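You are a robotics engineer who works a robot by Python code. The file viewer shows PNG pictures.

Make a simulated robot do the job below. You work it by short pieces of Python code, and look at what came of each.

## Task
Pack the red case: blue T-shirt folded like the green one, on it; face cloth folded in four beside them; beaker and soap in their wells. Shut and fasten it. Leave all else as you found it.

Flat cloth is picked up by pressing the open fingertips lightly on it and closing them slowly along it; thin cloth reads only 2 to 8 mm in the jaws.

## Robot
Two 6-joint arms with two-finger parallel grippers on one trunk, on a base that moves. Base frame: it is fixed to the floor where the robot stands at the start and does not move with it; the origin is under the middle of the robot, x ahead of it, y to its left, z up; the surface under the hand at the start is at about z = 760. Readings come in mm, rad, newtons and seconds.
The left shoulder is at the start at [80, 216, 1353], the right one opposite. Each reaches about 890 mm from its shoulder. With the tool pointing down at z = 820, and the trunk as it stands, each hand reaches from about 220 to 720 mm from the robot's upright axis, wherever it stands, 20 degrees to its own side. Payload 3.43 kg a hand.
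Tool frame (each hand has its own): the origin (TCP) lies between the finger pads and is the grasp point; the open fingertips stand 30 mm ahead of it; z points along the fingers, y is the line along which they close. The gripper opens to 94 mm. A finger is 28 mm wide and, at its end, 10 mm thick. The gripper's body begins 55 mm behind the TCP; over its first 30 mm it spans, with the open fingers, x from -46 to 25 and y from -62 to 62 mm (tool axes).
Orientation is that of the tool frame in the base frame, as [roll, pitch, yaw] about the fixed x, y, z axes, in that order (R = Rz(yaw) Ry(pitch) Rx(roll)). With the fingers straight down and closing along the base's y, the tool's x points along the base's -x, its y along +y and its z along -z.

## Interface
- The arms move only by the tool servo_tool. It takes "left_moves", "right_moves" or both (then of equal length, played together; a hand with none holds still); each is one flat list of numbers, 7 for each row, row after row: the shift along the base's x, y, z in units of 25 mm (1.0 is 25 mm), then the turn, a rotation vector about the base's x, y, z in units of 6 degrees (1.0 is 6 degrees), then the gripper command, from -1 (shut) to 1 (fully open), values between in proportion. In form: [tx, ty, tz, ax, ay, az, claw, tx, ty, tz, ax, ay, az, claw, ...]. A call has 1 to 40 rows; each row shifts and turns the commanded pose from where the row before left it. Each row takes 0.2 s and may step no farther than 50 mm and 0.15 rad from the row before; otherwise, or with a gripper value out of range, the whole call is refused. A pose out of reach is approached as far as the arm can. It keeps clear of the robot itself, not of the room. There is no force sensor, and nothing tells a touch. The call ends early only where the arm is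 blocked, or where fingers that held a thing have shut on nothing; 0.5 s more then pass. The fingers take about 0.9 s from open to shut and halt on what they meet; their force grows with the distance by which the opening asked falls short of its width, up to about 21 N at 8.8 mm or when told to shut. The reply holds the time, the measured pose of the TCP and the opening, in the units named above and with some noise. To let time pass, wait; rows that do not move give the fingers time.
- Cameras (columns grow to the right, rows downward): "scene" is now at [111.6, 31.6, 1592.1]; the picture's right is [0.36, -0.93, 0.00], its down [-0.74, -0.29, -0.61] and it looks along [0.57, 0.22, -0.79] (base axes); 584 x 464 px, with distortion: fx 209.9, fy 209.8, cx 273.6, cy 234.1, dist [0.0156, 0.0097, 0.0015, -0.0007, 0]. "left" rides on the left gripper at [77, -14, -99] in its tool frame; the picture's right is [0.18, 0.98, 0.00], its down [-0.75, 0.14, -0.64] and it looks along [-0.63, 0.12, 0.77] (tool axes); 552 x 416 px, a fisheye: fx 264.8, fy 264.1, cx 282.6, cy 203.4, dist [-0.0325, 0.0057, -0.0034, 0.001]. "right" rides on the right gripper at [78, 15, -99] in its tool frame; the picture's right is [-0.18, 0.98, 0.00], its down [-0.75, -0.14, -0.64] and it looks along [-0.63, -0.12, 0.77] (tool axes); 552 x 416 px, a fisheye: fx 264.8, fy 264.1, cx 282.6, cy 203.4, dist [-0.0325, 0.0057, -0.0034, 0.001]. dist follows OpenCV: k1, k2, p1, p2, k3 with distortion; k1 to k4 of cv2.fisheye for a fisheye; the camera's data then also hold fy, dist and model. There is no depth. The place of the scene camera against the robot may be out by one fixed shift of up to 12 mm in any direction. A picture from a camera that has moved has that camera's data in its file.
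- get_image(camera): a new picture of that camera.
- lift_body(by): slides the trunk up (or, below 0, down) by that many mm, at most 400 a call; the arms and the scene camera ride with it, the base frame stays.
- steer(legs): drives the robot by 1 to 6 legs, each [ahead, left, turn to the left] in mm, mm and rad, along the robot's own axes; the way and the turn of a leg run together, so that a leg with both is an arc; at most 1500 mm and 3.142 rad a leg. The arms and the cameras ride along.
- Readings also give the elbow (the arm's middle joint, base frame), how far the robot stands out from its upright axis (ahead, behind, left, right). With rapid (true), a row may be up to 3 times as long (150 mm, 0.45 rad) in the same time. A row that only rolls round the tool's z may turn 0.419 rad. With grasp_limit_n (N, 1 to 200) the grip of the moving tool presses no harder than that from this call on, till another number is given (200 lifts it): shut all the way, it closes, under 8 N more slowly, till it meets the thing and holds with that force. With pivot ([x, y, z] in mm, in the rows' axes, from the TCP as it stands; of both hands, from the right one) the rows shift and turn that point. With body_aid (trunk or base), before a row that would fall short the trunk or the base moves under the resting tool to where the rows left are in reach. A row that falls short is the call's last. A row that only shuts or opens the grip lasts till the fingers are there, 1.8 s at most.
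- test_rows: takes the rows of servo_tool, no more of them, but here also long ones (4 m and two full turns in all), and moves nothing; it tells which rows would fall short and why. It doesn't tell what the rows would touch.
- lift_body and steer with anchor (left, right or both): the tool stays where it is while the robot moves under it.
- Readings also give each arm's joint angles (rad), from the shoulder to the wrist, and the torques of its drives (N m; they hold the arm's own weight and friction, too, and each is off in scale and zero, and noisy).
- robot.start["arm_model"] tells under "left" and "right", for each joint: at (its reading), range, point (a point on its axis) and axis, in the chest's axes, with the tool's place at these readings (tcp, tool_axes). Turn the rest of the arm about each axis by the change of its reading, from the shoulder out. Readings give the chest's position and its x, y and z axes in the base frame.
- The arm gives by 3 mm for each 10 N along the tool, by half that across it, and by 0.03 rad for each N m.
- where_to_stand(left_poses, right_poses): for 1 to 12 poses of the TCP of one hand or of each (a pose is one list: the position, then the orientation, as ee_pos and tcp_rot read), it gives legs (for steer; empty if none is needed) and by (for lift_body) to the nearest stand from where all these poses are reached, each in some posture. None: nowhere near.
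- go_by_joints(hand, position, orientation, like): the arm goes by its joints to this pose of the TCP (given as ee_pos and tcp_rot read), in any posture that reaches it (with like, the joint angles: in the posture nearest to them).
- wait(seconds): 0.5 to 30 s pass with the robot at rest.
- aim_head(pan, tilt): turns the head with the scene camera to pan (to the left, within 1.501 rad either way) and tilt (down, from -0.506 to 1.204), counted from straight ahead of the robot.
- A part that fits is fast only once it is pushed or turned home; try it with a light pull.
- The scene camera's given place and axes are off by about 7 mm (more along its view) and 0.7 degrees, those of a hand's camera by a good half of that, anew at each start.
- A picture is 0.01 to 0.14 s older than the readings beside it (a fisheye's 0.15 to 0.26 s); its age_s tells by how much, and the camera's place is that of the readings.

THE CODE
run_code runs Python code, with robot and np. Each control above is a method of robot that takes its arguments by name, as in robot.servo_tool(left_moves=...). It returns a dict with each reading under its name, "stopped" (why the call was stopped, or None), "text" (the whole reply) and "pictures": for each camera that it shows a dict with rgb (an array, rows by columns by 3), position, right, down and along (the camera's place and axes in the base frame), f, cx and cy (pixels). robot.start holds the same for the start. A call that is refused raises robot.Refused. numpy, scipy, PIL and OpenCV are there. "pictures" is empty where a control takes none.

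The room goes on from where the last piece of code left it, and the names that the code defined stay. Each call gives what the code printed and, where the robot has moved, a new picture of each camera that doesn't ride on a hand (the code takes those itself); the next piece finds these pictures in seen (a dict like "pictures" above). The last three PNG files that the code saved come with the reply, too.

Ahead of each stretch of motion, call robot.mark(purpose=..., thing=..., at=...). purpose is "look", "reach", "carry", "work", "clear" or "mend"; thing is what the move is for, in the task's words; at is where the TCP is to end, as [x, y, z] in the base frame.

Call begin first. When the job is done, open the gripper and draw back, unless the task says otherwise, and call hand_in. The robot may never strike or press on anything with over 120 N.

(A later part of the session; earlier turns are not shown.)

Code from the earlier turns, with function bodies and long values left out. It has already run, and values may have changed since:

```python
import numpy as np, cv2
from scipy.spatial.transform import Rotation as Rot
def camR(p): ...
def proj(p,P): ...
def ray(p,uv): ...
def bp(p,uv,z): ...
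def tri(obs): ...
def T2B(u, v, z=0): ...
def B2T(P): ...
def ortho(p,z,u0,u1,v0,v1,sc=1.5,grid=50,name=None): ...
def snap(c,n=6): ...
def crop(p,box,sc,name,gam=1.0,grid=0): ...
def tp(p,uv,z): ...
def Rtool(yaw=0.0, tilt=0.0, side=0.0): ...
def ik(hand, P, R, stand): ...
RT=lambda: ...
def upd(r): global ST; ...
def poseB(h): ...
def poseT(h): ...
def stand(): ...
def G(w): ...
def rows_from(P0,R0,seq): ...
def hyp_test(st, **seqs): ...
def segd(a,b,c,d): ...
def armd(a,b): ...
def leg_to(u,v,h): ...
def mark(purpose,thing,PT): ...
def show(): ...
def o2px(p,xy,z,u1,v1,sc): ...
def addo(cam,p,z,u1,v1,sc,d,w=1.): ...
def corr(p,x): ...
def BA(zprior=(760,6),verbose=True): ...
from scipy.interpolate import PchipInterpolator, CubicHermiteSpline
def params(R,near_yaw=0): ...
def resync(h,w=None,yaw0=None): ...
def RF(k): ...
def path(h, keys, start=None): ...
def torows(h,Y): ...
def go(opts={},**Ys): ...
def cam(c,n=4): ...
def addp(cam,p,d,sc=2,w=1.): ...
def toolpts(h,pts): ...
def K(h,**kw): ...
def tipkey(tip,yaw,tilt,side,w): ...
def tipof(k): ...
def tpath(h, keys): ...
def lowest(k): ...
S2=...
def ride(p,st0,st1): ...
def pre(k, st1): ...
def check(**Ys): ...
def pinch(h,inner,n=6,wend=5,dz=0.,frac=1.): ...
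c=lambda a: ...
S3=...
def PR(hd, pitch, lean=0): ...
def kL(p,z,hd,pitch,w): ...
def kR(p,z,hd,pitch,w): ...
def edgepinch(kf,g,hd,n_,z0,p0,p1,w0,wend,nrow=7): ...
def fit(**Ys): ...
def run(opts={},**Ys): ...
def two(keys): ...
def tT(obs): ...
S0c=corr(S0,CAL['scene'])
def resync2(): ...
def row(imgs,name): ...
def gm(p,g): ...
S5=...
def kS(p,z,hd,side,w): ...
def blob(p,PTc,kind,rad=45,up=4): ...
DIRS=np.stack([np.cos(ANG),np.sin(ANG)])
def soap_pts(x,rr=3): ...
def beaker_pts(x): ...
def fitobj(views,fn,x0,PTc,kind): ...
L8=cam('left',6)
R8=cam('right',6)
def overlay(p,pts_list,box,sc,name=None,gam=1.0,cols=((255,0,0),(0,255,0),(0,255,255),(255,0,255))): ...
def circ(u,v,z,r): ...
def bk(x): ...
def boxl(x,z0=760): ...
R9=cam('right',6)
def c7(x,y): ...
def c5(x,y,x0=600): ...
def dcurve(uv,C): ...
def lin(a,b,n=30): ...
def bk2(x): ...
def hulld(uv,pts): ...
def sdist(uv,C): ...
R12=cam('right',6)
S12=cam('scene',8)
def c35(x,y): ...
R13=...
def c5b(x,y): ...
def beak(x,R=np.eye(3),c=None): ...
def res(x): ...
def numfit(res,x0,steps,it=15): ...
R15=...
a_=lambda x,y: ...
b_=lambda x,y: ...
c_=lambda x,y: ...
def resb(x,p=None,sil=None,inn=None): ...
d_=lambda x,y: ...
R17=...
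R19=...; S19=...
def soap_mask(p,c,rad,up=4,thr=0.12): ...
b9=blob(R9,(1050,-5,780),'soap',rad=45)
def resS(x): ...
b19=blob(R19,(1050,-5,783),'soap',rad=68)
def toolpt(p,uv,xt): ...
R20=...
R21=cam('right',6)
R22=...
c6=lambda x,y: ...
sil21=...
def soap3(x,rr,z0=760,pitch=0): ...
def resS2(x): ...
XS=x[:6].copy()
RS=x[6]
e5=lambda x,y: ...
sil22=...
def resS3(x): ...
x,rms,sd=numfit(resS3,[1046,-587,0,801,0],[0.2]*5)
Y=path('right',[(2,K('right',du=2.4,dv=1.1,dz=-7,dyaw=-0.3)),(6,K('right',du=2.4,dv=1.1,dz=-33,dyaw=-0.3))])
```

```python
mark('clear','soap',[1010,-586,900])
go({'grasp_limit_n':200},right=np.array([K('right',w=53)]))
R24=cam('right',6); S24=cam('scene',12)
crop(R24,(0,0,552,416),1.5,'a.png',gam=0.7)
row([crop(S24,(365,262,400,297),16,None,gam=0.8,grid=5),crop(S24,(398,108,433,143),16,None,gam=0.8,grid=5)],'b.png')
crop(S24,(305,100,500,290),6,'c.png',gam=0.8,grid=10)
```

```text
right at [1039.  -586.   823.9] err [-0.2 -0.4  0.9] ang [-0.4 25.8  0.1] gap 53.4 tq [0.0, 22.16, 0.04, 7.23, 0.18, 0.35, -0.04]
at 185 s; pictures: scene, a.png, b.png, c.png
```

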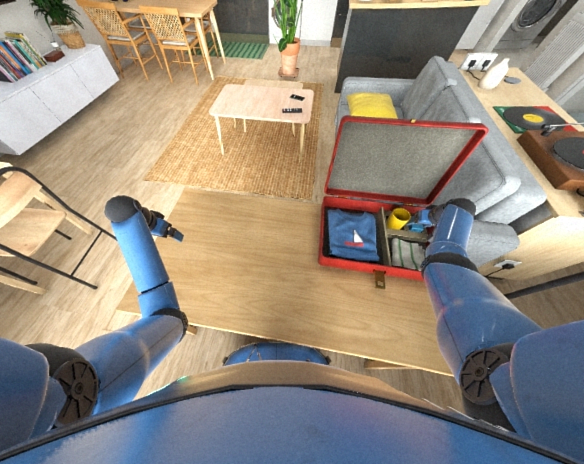

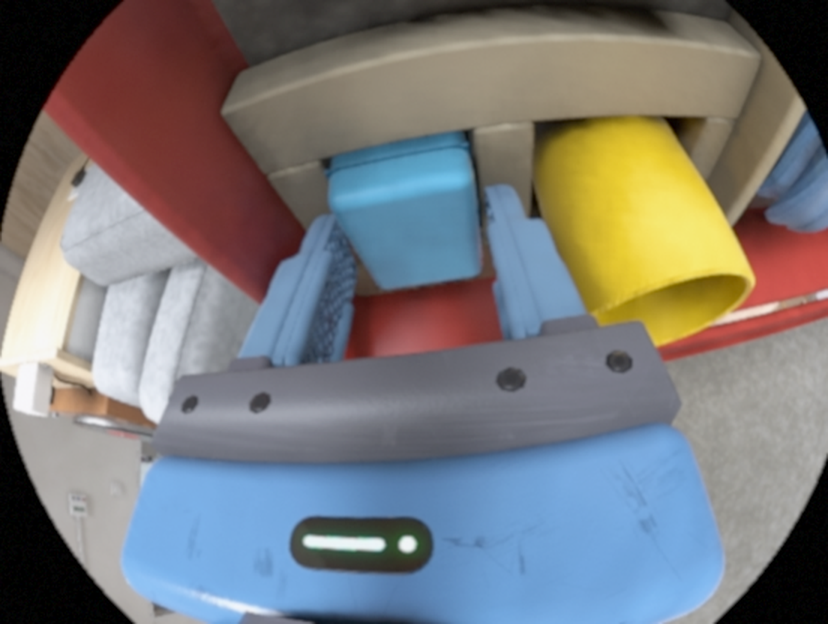

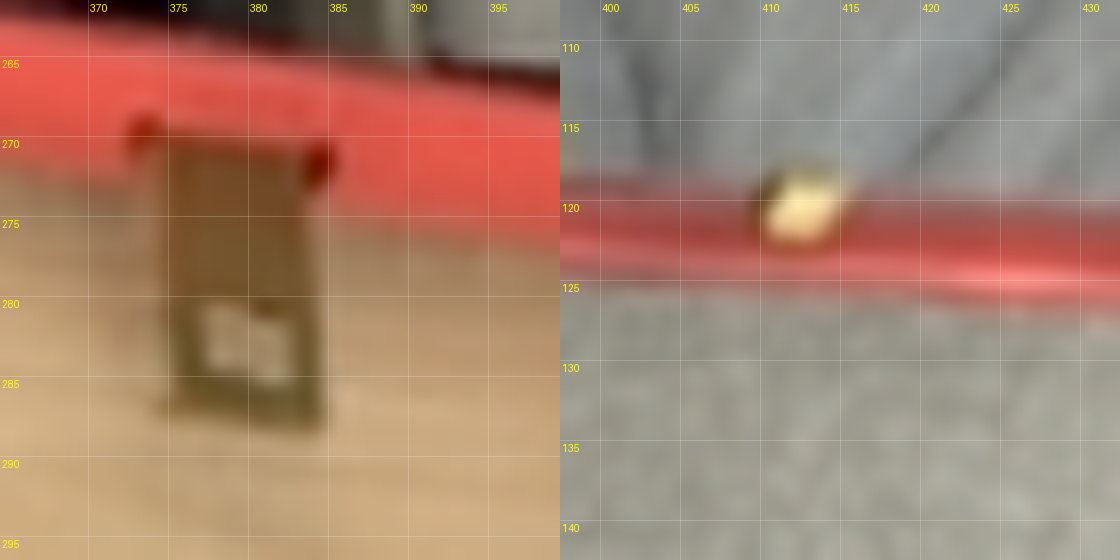

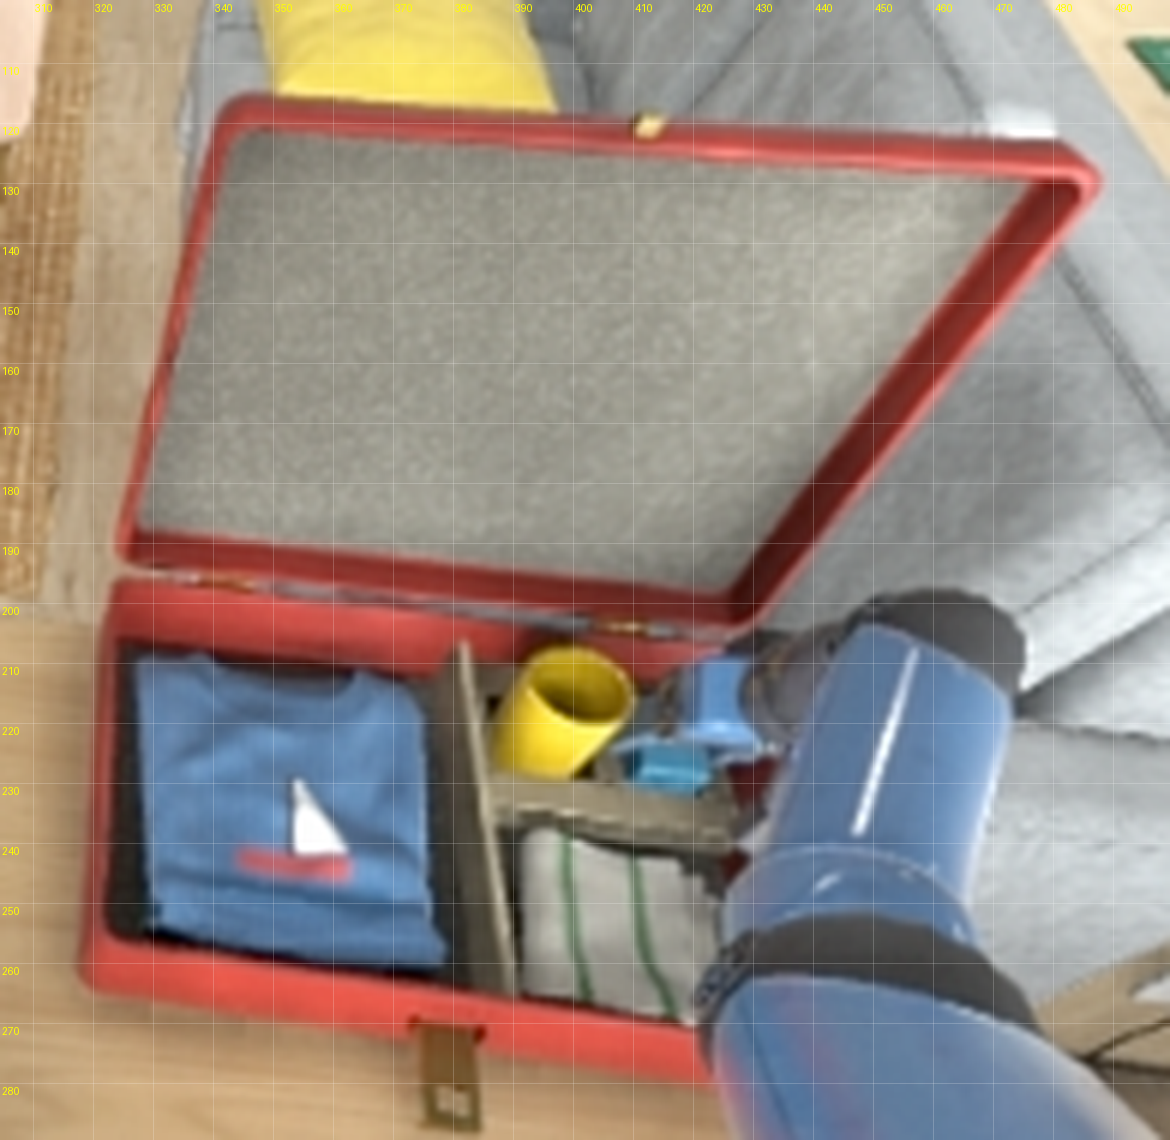

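```python
f15=lambda x,y: np.array([x/1.5-.5,y/1.5-.5])
pts=[f15(*q) for q in [(329,190),(338,212),(355,248),(378,284),(395,288),(440,283),(474,277),(481,262),(478,215),(473,170)]]
def resS4(x): 
    p=proj(R24,soap3(np.r_[x[:3],XS[3:]],RS,x[3],x[4])); return np.array([hulld(q,p) for q in pts]+[x[4]*0.3,(x[0]-1045.4)*0.7,x[2]*0.5])
x,rms,sd=numfit(resS4,[1045,-587,0,766,0],[0.2]*5); print('seated',np.round(x,1).tolist(),rms,np.round(sd,2).tolist())
def lidpts(x,ang):
    uh,zh,L,Dp,v0,v1,g=x; a=np.radians(ang); e=np.array([-np.cos(a),np.sin(a)]); n=np.array([np.sin(a),np.cos(a)])
    f=lambda s,d,v:(uh+s*e[0]+d*n[0],v,zh+s*e[1]+d*n[1])
    loop=lambda d:np.vstack([lin(f(g,d,v0),f(L,d,v0)),lin(f(L,d,v0),f(L,d,v1)),lin(f(L,d,v1),f(g,d,v1)),lin(f(g,d,v1),f(g,d,v0))])
    return [loop(0),loop(Dp)]
LID=[1124,833,324,36,-192,-639,4]
ims=[]
for p in (S0c,S2,S5,S24):
    uv=np.vstack([proj(p,q) for q in lidpts(LID,100)]); x0,y0=(uv.min(0)-12).astype(int); x1,y1=(uv.max(0)+12).astype(int)
    ims.append(overlay(p,lidpts(LID,100),(x0,y0,x1,y1),750/(x1-x0),gam=0.8))
row(ims[:2],'a.png'); row(ims[2:],'b.png')
row([overlay(p,lidpts(LID,100),(0,0,552,416),1.5,gam=0.8) for p in (R15,R19)],'c.png')
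```

```text
seated [1046.9, -587.2, -0.8, 765.3, -2.9] 0.6724277582027351 [0.59, 0.18, 0.44, 0.44, 1.01]
at 185 s; pictures: a.png, b.png, c.png
```

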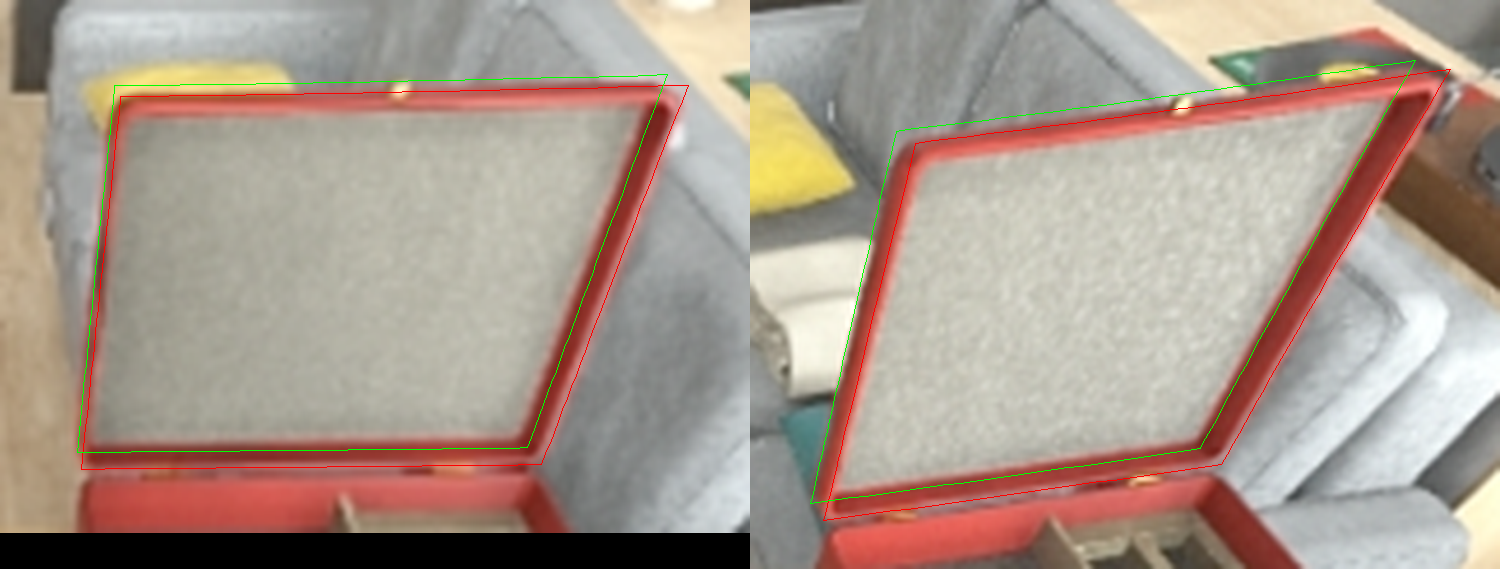

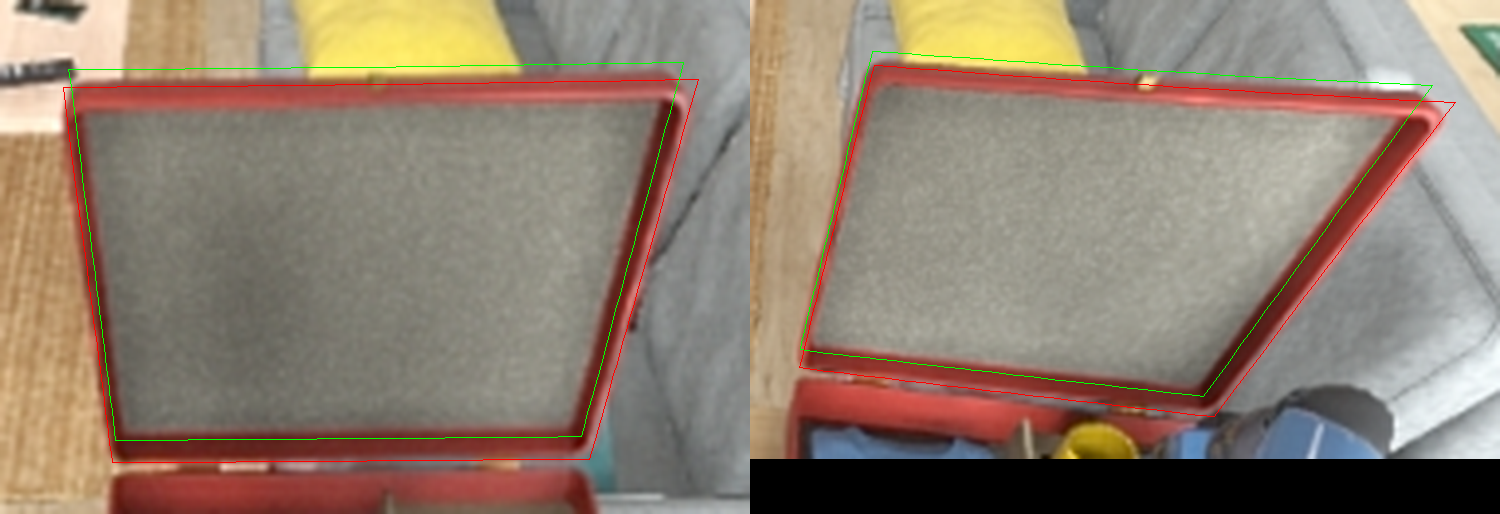

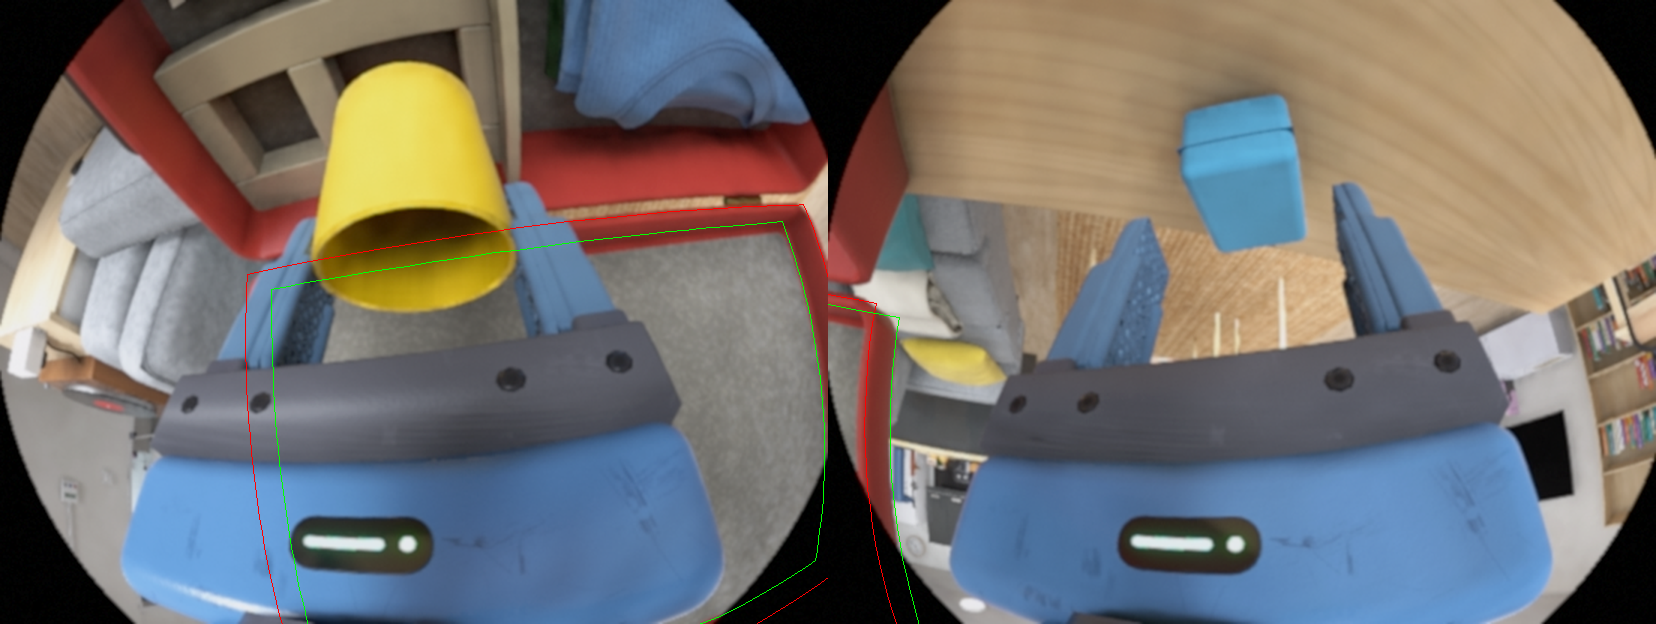

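```python
def redmask(p,up=4):
    a=cv2.resize(p['rgb'].astype(np.float32),None,fx=up,fy=up,interpolation=cv2.INTER_CUBIC); s=a.sum(2)+1
    return (a[...,0]-np.maximum(a[...,1],a[...,2]))/s
ims=[]
for ang,L in ((97,321),):
    LID=[1124,833,L,36,-192,-639,4]
    for p in (S0c,S2,S5,S24):
        uv=np.vstack([proj(p,q) for q in lidpts(LID,ang)]); x0,y0=(uv.min(0)-12).astype(int); x1,y1=(uv.max(0)+12).astype(int)
        ims.append(overlay(p,lidpts(LID,ang),(x0,y0,x1,y1),750/(x1-x0),gam=0.8))
row(ims[:2],'a.png'); row(ims[2:],'b.png')
ims=[]
for p in (R19,R20,R13,R12):
    ims.append(overlay(p,lidpts(LID,97),(0,130,130,400),3,gam=0.8))
ims.append(overlay(L8,lidpts(LID,97),(0,130,130,400),3,gam=0.8))
row(ims,'c.png')
```

```text
at 185 s; pictures: a.png, b.png, c.png
```

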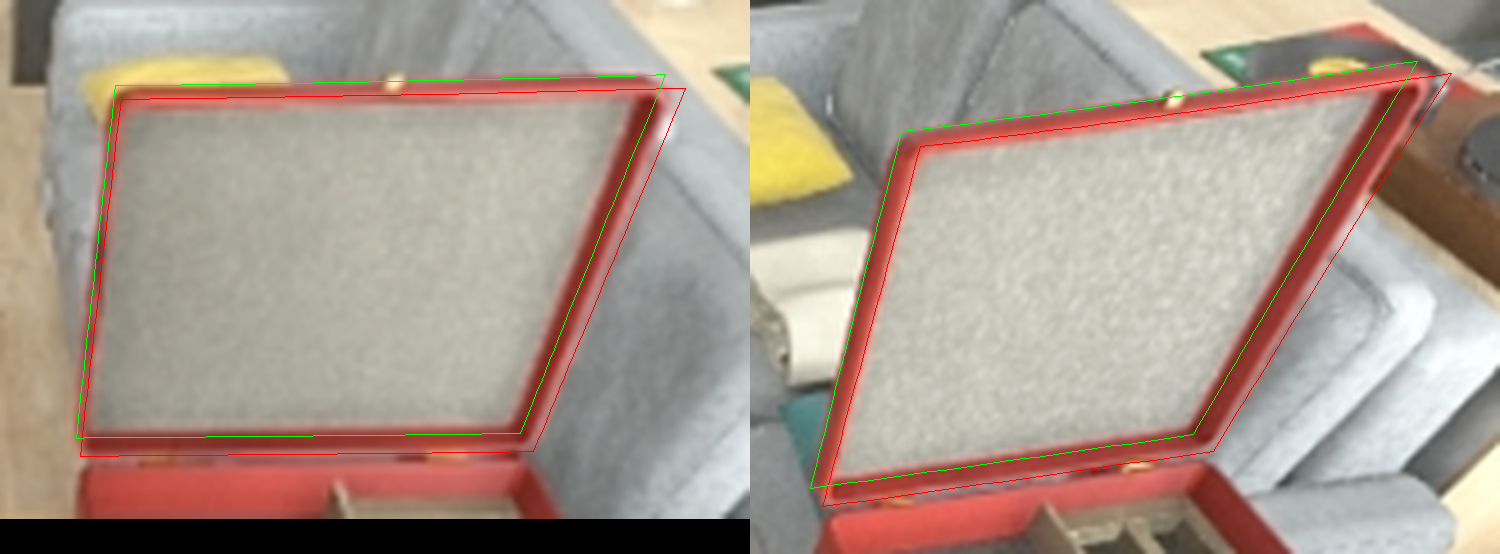

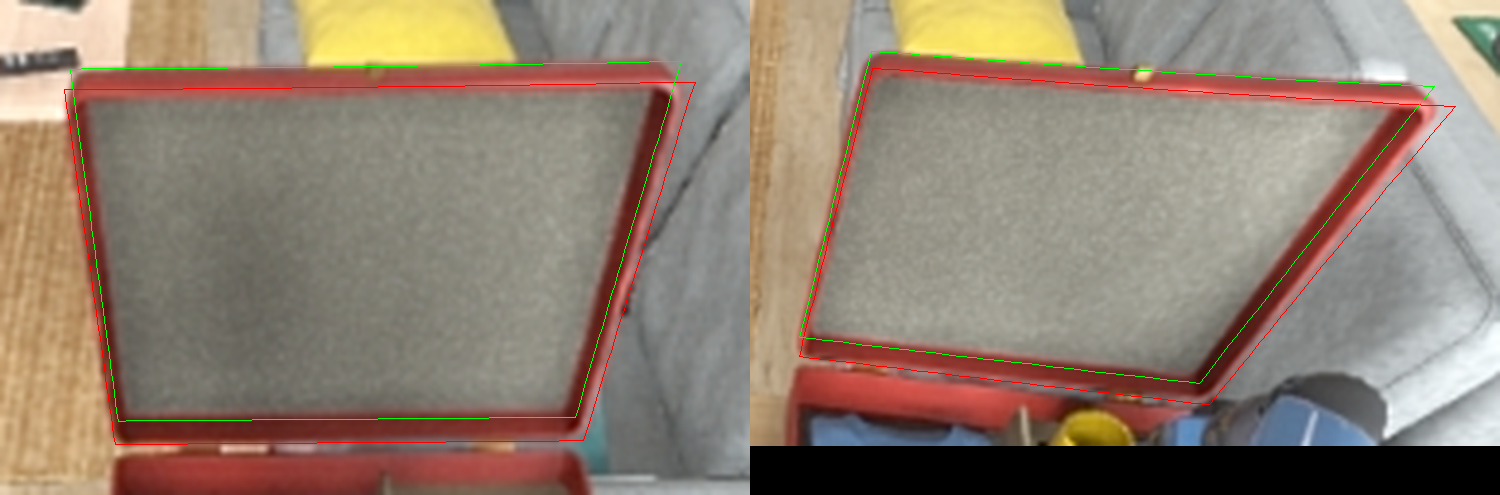

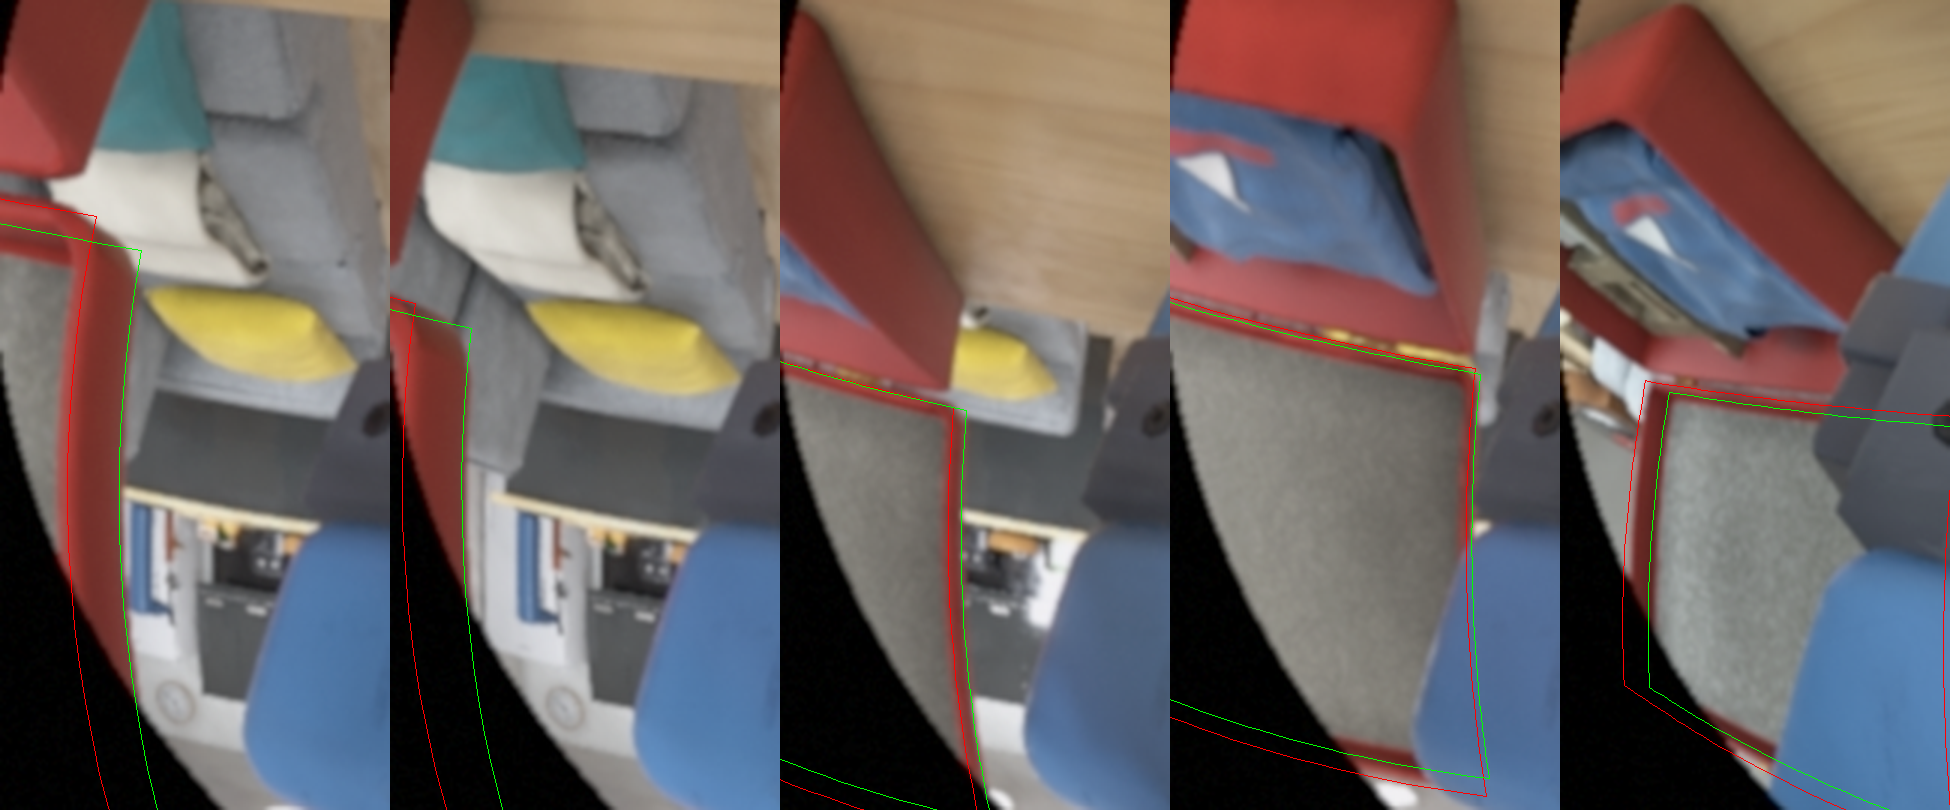

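```python
from scipy.ndimage import map_coordinates
def lidbox(x):
    uh,zh,L,Dp,v0,v1,ang=x; a=np.radians(ang); e=np.array([-np.cos(a),np.sin(a)]); n=np.array([np.sin(a),np.cos(a)])
    f=lambda s,d,v:T2B(uh+s*e[0]+d*n[0],v,zh+s*e[1]+d*n[1])
    E={}
    ts=np.linspace(0.12,0.88,9)
    for dn,d in (('rim',1.5),('back',Dp-1.5)):
        E['top',dn]=(np.array([f(L,d,v0+(v1-v0)*t) for t in ts]),np.array([f(L+5,d,v0+(v1-v0)*t) for t in ts]))
        E['left',dn]=(np.array([f(L*t,d,v0) for t in ts]),np.array([f(L*t,d,v0+5) for t in ts]))
        E['right',dn]=(np.array([f(L*t,d,v1) for t in ts]),np.array([f(L*t,d,v1-5) for t in ts]))
    return E
def redness(p):
    a=p['rgb'].astype(float); return (a[...,0]-np.maximum(a[...,1],a[...,2]))/(a.sum(2)+20)
VW=[(S0c,[('top','back'),('left','back'),('right','rim')]),(S2,[('top','back'),('left','back'),('right','rim')]),(S5,[('top','back'),('left','rim'),('right','rim')]),(S24,[('top','back'),('right','rim')]),(S3,[('top','back'),('left','back'),('right','rim')]),
    (R19,[('left','back')]),(R20,[('left','back')]),(R12,[('top','rim')]),(R13,[('left','back')]),(L8,[('top','rim'),('right','rim')])]
x=np.array([1124,833,316,36,-192,-639,100.])
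for it in range(3):
    obs=[]; E=lidbox(x)
    for p,edges in VW:
        M=redness(p)
        for e in edges:
            A,B=proj(p,E[e][0]),proj(p,E[e][1]); T_=np.gradient(A,axis=0)
            for i in range(len(A)):
                nrm=np.array([-T_[i,1],T_[i,0]]); nrm/=np.linalg.norm(nrm)+1e-9
                if nrm@(B[i]-A[i])<0: nrm=-nrm
                t=np.arange(-4,5.01,0.1) if p['model']!='fisheye' else np.arange(-6,7,0.1); Q=A[i]+t[:,None]*nrm
                if Q.min()<1 or Q[:,0].max()>M.shape[1]-2 or Q[:,1].max()>M.shape[0]-2: continue
                if p['model']=='fisheye' and np.linalg.norm(Q-[282.6,203.4],axis=1).max()>272: continue
                pr=map_coordinates(M,[Q[:,1],Q[:,0]],order=1); j=np.argmax(pr)
                if pr[j]<0.14 or pr[-1]>0.09: continue
                thr=(pr[j]+pr[-1])/2; k_=j+np.argmax(pr[j:]<thr); obs.append((p,e,i,Q[k_],nrm))
    def resL(x):
        E=lidbox(x); return np.array([np.clip((proj(p,E[e][0][i])-q)@n,-1.5,1.5) for p,e,i,q,n in obs]+[(x[0]-1124)*0.3,(x[1]-833)*0.5])
    x,rms,sd=numfit(resL,x,[0.3]*6+[0.1],it=8); print(len(obs),np.round(x,1).tolist(),round(rms,2),np.round(sd,1).tolist())
LX=x.copy(); LID=[x[0],x[1],x[2],x[3],x[4],x[5],4]
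print('top rim',B2T(lidpts(LID,x[6])[0][45]),'top back',B2T(lidpts(LID,x[6])[1][45]))
ims=[]
for p in (S2,S24):
    uv=np.vstack([proj(p,q) for q in lidpts(LID,x[6])]); x0,y0=(uv.min(0)-12).astype(int); x1,y1=(uv.max(0)+12).astype(int)
    ims.append(overlay(p,lidpts(LID,x[6]),(x0,y0,x1,y1),750/(x1-x0),gam=0.8))
row(ims,'a.png')
row([overlay(p,lidpts(LID,x[6]),(0,130,130,400),3,gam=0.8) for p in (R19,R20,R12,L8)],'c.png')
# hinge
g2=lambda x,y: np.array([x/2-.5,y/2-.5])
print('hinge L',tT([(R15,g2(991,266)),(R17,g2(1040,348)),(R9,g2(510,458))]),'hinge R',tT([(R17,g2(480,430)),(R9,g2(155,425))]))
```

```text
125 [1124.2, 833.0, 319.5, 33.4, -190.3, -634.8, 98.1] 0.33 [0.8, 0.7, 0.8, 1.4, 0.5, 0.6, 0.2]
123 [1123.9, 833.0, 320.2, 32.2, -189.7, -634.3, 98.0] 0.3 [0.7, 0.6, 0.8, 1.4, 0.5, 0.5, 0.2]
123 [1123.8, 833.0, 320.2, 32.2, -189.7, -634.2, 98.1] 0.29 [0.7, 0.6, 0.7, 1.3, 0.5, 0.5, 0.2]
top rim [1168.71603409 -419.62030882 1150.00630899] top back [1200.58580736 -419.62030882 1145.48904112]
hinge L (array([1123. , -274.5,  832.5]), [1.4, 0.9, 1.3]) hinge R (array([1122.5, -552.9,  834.4]), [1.8, 1.8])
at 185 s; pictures: a.png, c.png
```

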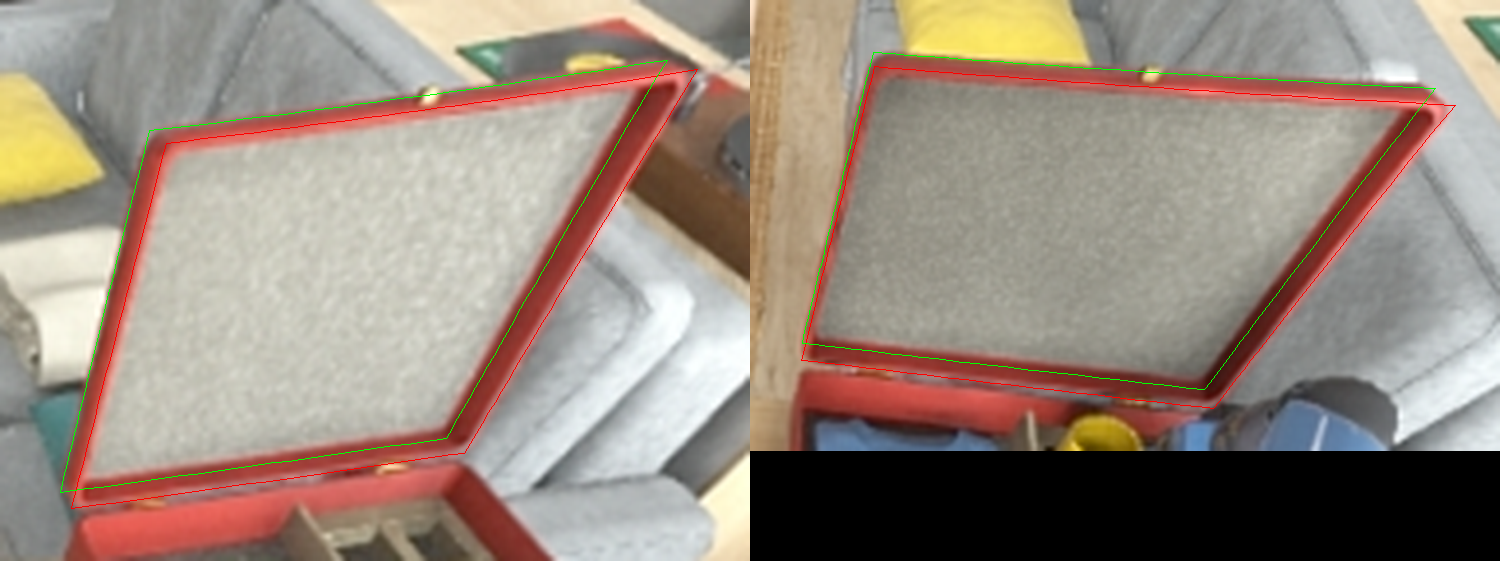

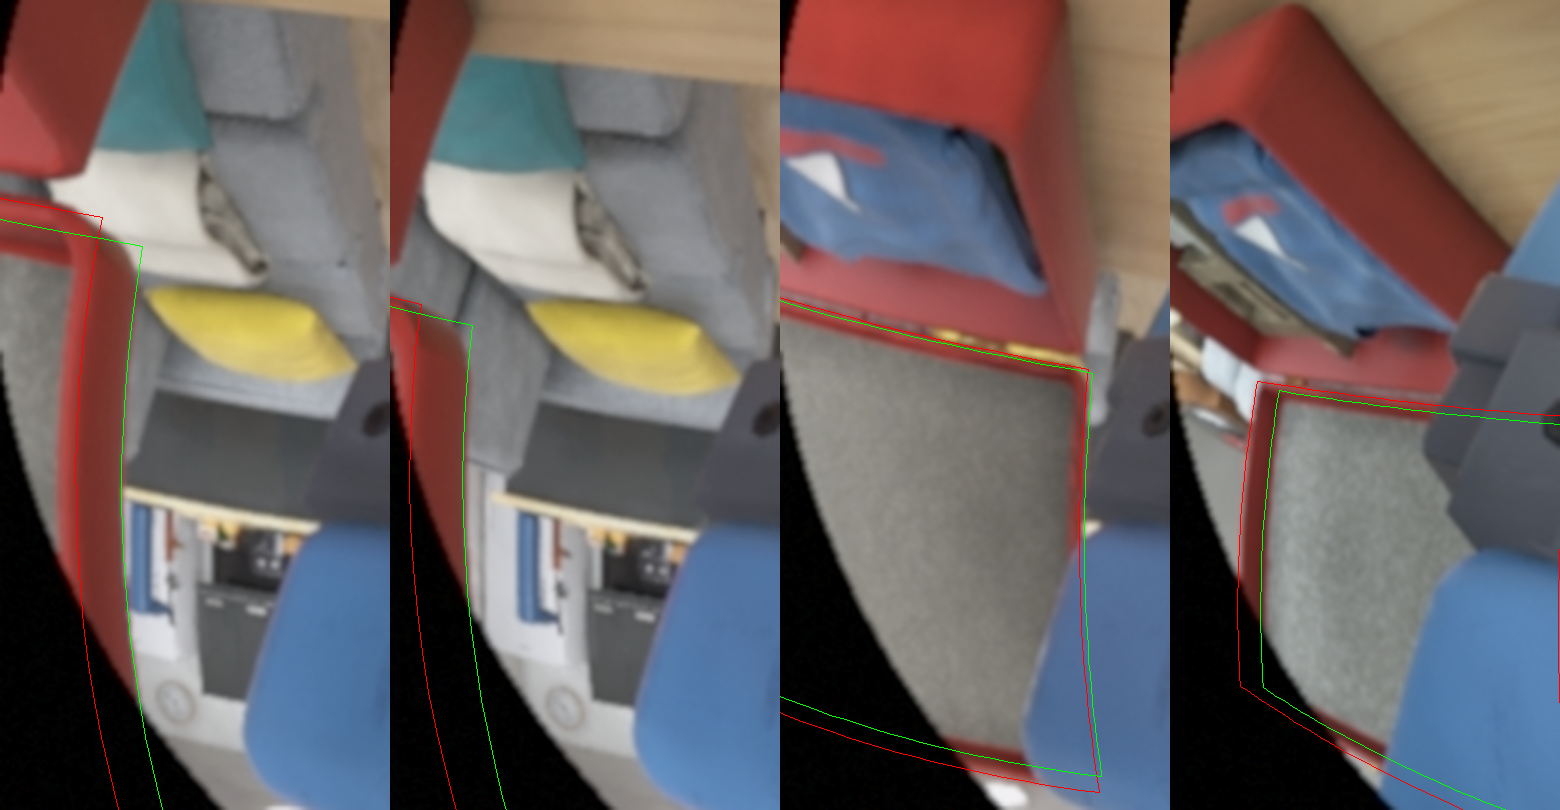

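```python
HU,HZ,LL,LD=1123.5,833.,321.,35.
def lidtip(th,phi,ins=16):
    d=np.radians(th-phi); a=np.radians(th)
    if d>=0:
        up=LL*np.sin(d)+LD*np.cos(d); lo=(LL-8)*np.sin(d); t=-LL*np.cos(d)+LD*np.sin(d)+ins
    else:
        t=-LL*np.cos(d)+ins; lo=LL*np.sin(d); s=(LD*np.sin(d)-t)/np.cos(d); up=s*np.sin(d)+LD*np.cos(d)
    n=(up+lo)/2; s=-t*np.cos(d)+n*np.sin(d); dd=t*np.sin(d)+n*np.cos(d)
    return np.array([HU-s*np.cos(a)+dd*np.sin(a),HZ+s*np.sin(a)+dd*np.cos(a)]),up-lo
VL=-285
def lidkey(th,phi,w,ins=16):
    (u,z),wd=lidtip(th,phi,ins); return tipkey((u,VL,z),90,0,-(90-phi),w)
PHI=PchipInterpolator([0,20,45,70,100],[17,27,42,52,55])
st=stand()
for th in (98,90,80,70,55,40,25,12,3):
    k=lidkey(th,float(PHI(th)),46); r=ik('right',k[:3],RF(k),st); print(th,round(float(PHI(th))),np.round(tipof(k)),round(lidtip(th,float(PHI(th)))[1],1),r['ok'],round(r['D']),r['q'],np.round(r['E']))
pre_=lidkey(98,55,72,ins=-45); tp_=tipof(pre_); print(tp_)
Y1=tpath('right',[(2,[1040,-586,826,0,26,0,53]),(4,[1018,-580,880,4,26,-2,56]),(10,[1025,-440,1030,48,19,-24,66]),(14,[1085,-320,1150,82,4,-35,72]),(18,np.r_[tp_,90,0,-35,72])])
Y1=fit(right=Y1)['right']
print(np.round([np.r_[tipof(y),RF(y)[:,2]*100] for y in Y1],0)); check(right=Y1)
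seq=[(T2B(*k[:3]),RT()@RF(k),k[6]) for k in [pre_]+[lidkey(th,float(PHI(th)),46) for th in (98,90,80,70,55,40,25,12,3)]]
print(robot.test_rows(right_moves=rows_from(*poseB('right'),[(T2B(*Y1[8][:3]),RT()@RF(Y1[8]),60)]+seq))['text'])
```

```text
98 55 [1199. -285. 1124.] 31.0 True 635 [-0.139  1.11   0.     0.982  0.02  -1.481  1.54 ] [ 771. -295. 1190.]
90 55 [1154. -285. 1131.] 33.2 True 589 [-0.137  0.98   0.     1.29   0.022 -1.652  1.542] [ 751. -295. 1147.]
80 54 [1098. -285. 1132.] 34.9 True 528 [-0.132  0.838  0.     1.597  0.026 -1.799  1.543] [ 724. -295. 1103.]
70 52 [1042. -285. 1123.] 35.8 True 468 [-0.127  0.698  0.     1.856  0.031 -1.891  1.543] [ 691. -295. 1064.]
55 47 [ 966. -285. 1092.] 35.8 True 380 [-0.115  0.438  0.     2.188  0.042 -1.874  1.54 ] [ 617. -296. 1006.]
40 39 [ 901. -285. 1042.] 35.1 True 317 [-0.098  0.09   0.     2.404  0.059 -1.611  1.525] [ 499. -302.  960.]
25 30 [ 856. -285.  977.] 36.5 True 316 [-0.075 -0.288  0.     2.406  0.099 -1.074  1.474] [ 363. -314.  960.]
12 23 [ 832. -285.  911.] 38.7 True 367 [-0.055 -0.474  0.     2.235  0.196 -0.6    1.362] [ 299. -323.  979.]
3 18 [ 825. -285.  864.] 40.7 True 417 [-0.045 -0.507  0.     2.053  0.397 -0.321  1.152] [ 288. -326.  983.]
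[1164.30429388 -285.         1173.9610939 ]
[[ 1.048e+03 -5.860e+02  8.070e+02  4.400e+01 -0.000e+00 -9.000e+01]
 [ 1.040e+03 -5.860e+02  8.250e+02  4.400e+01 -0.000e+00 -9.000e+01]
 [ 1.028e+03 -5.840e+02  8.500e+02  4.400e+01 -0.000e+00 -9.000e+01]
 [ 1.019e+03 -5.800e+02  8.780e+02  4.400e+01 -0.000e+00 -9.000e+01]
 [ 1.018e+03 -5.710e+02  9.040e+02  4.400e+01 -1.000e+00 -9.000e+01]
 [ 1.019e+03 -5.530e+02  9.280e+02  4.400e+01 -2.000e+00 -9.000e+01]
 [ 1.020e+03 -5.290e+02  9.520e+02  4.400e+01 -4.000e+00 -9.000e+01]
 [ 1.021e+03 -5.010e+02  9.750e+02  4.600e+01 -5.000e+00 -8.900e+01]
 [ 1.023e+03 -4.730e+02  1.000e+03  4.700e+01 -6.000e+00 -8.800e+01]
 [ 1.025e+03 -4.450e+02  1.025e+03  5.000e+01 -5.000e+00 -8.700e+01]
 [ 1.030e+03 -4.180e+02  1.053e+03  5.100e+01 -5.000e+00 -8.600e+01]
 [ 1.040e+03 -3.910e+02  1.080e+03  5.300e+01 -5.000e+00 -8.500e+01]
 [ 1.052e+03 -3.650e+02  1.107e+03  5.500e+01 -4.000e+00 -8.400e+01]
 [ 1.068e+03 -3.400e+02  1.132e+03  5.700e+01 -3.000e+00 -8.200e+01]
 [ 1.086e+03 -3.190e+02  1.151e+03  5.800e+01 -2.000e+00 -8.200e+01]
 [ 1.107e+03 -3.060e+02  1.160e+03  5.700e+01 -1.000e+00 -8.200e+01]
 [ 1.132e+03 -2.950e+02  1.167e+03  5.700e+01 -1.000e+00 -8.200e+01]
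 [ 1.153e+03 -2.880e+02  1.172e+03  5.700e+01 -0.000e+00 -8.200e+01]
 [ 1.164e+03 -2.850e+02  1.174e+03  5.700e+01 -0.000e+00 -8.200e+01]]
right n 19 bad [] Dmax 658 step 38.9 rot 0.141 q6 -1.9
every row is in reach
every row is in reach
at 185 s; pictures: scene
```

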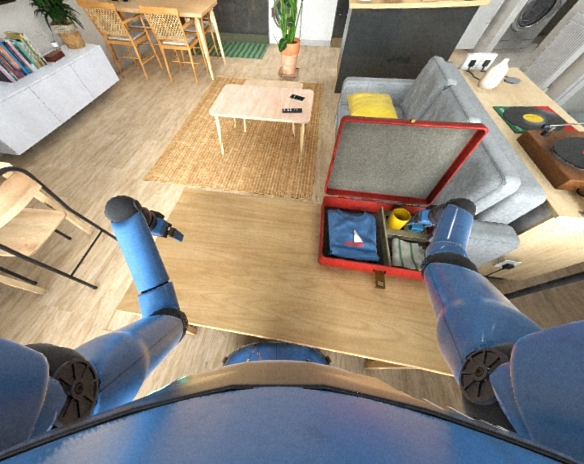

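```python
row([ortho(gm(R8,0.7),788,790,990,-645,-440,4,grid=20),ortho(gm(S19,0.8),788,790,990,-645,-440,4,grid=20)],'a.png')
crop(R8,(140,0,340,170),6,'b.png',gam=0.7)
ortho(gm(S12,0.8),805,780,1130,-650,-170,2.5,grid=50,name='c.png')
```

```text
at 185 s; pictures: a.png, b.png, c.png
```

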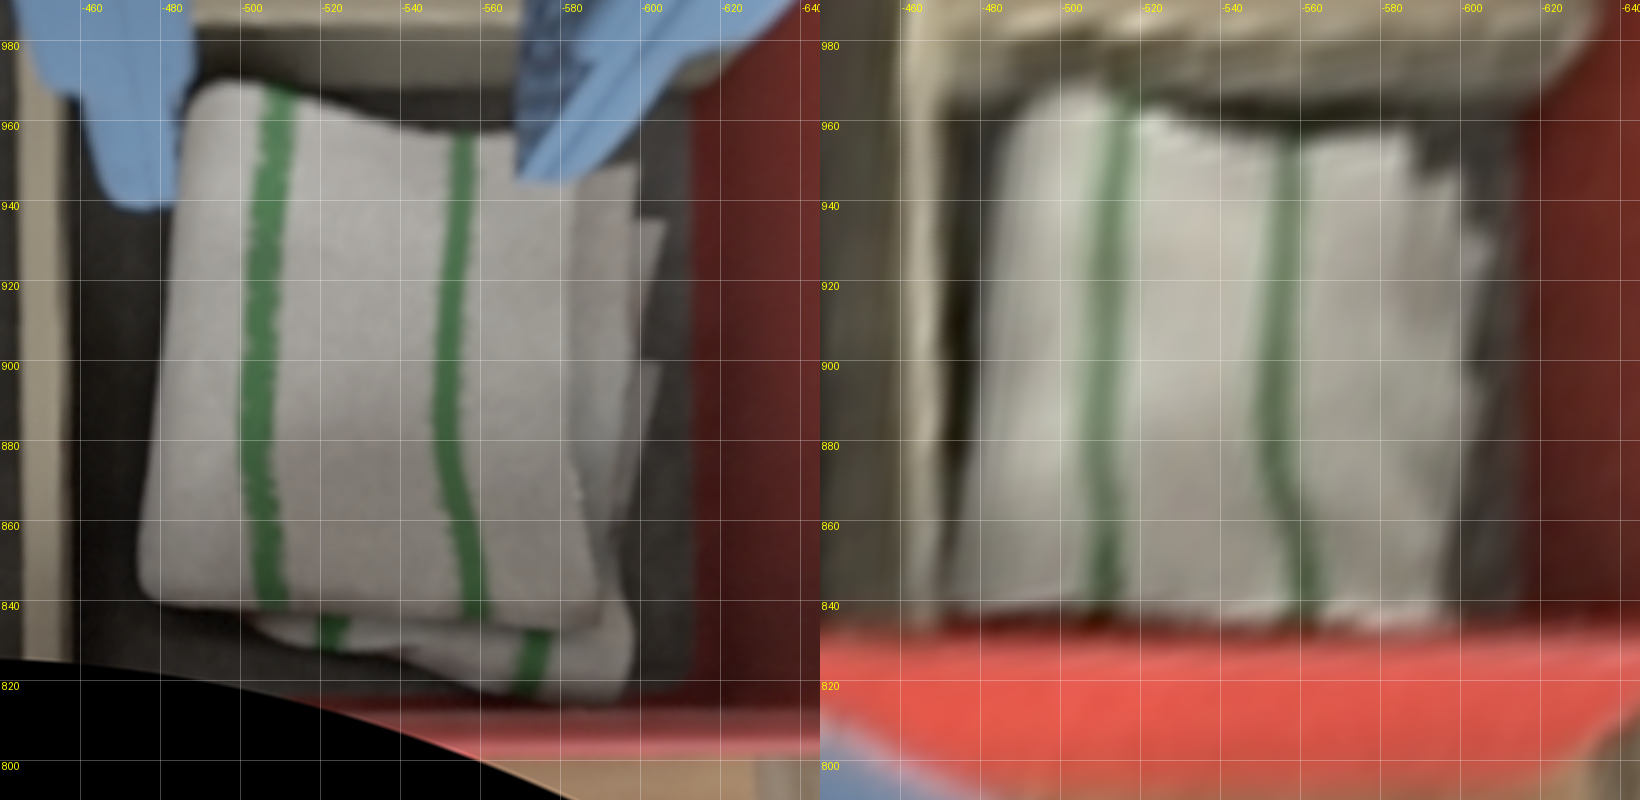

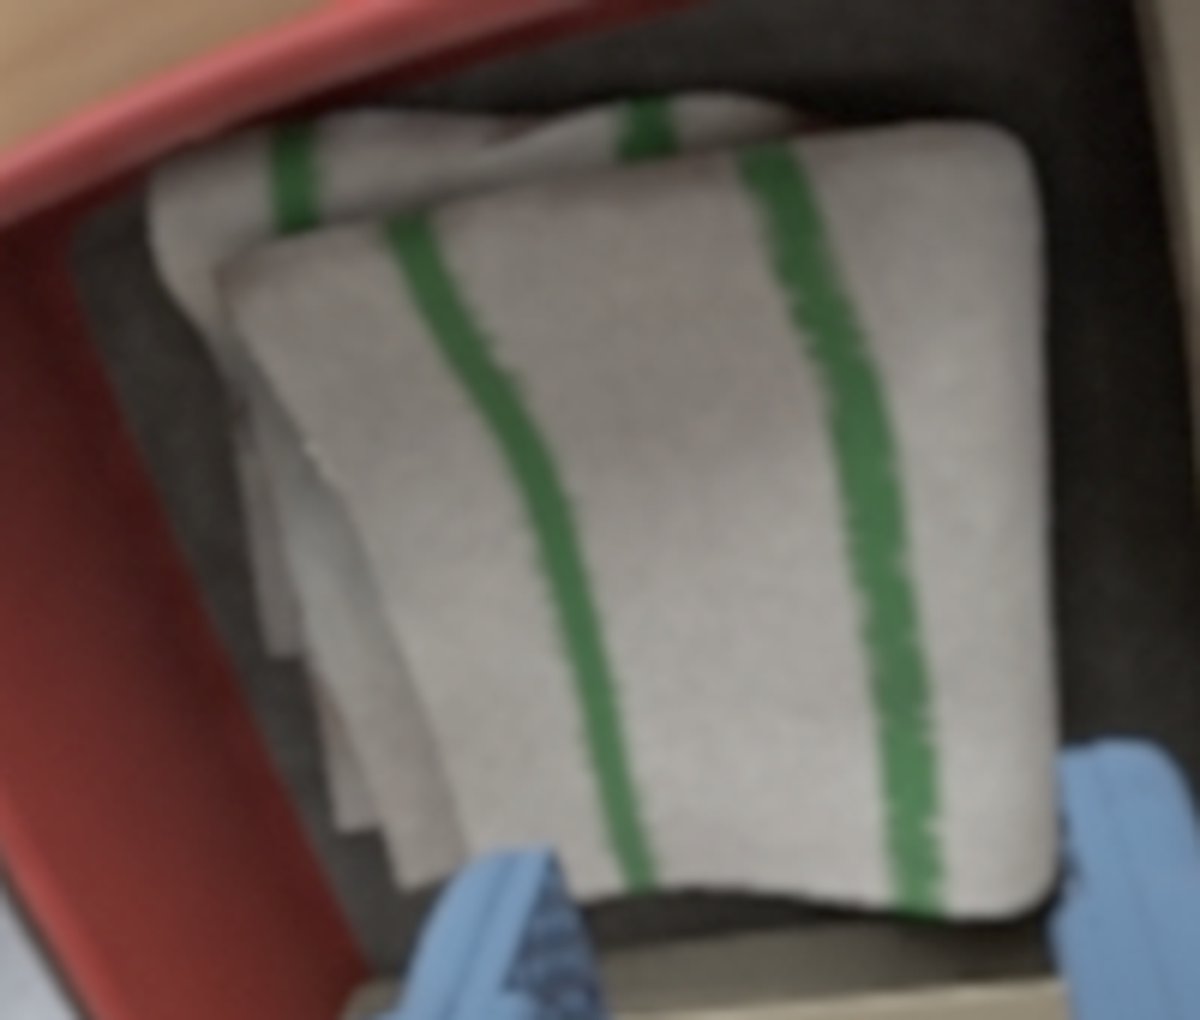

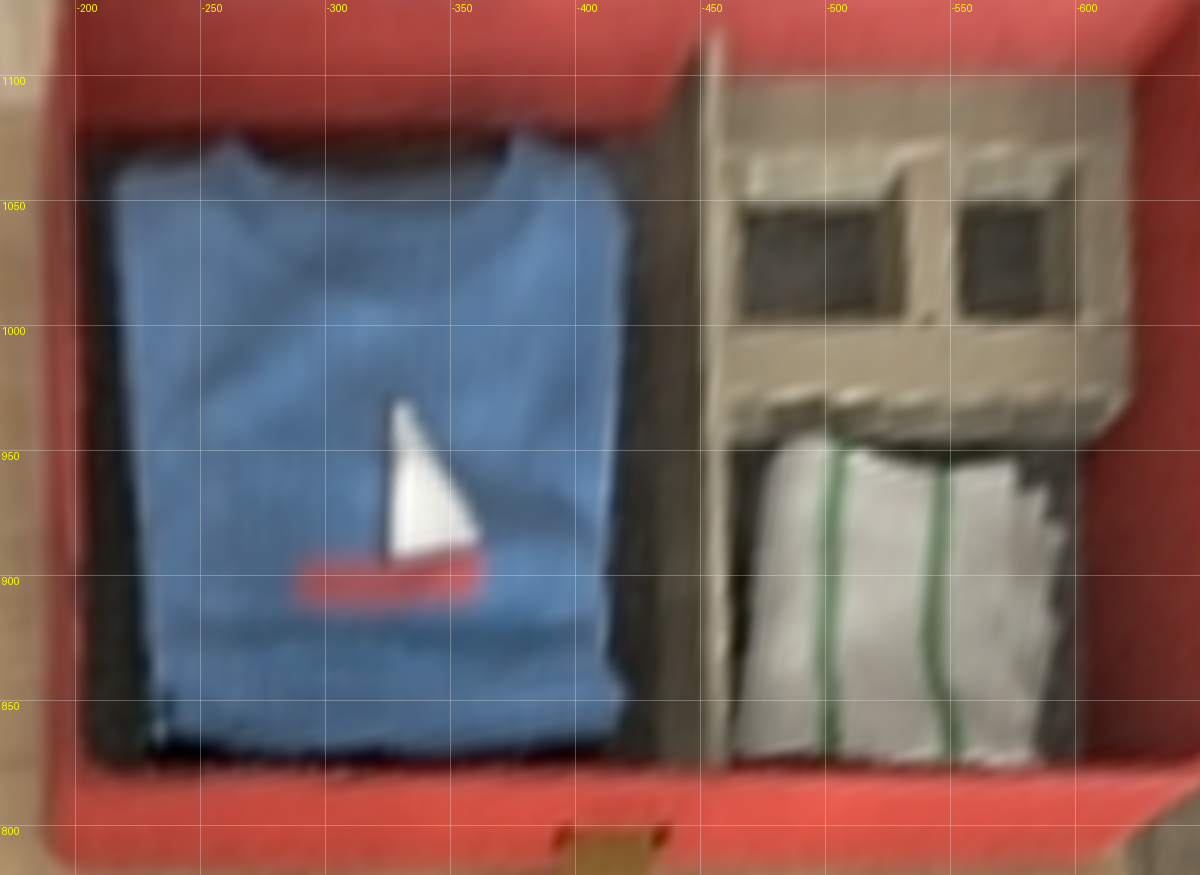

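```python
mark('clear','soap',Y1[3][:3])
go(right=Y1[:4]) if False else None
mark('reach','lid of the red case',lidkey(98,55,46)[:3])
if run(right=Y1):
    R25=cam('right',6); S25=cam('scene',8)
    overlay(R25,lidpts([HU,HZ,LL,LD,-190,-636,4],98),(0,0,552,416),2,'a.png',gam=0.8); crop(S25,(305,60,500,290),5,'b.png',gam=0.8)
```

```text
right n 19 bad [] Dmax 658 step 38.9 rot 0.141 q6 -1.9
every row is in reach
right at [1147.  -284.7 1199.7] err [-0.1  0.3  1.2] ang [ 89.9   0.2 -34.9] gap 72.5 tq [0.48, 24.32, -0.39, 6.62, 0.07, 0.73, -0.2]
at 189 s; pictures: scene, a.png, b.png
```

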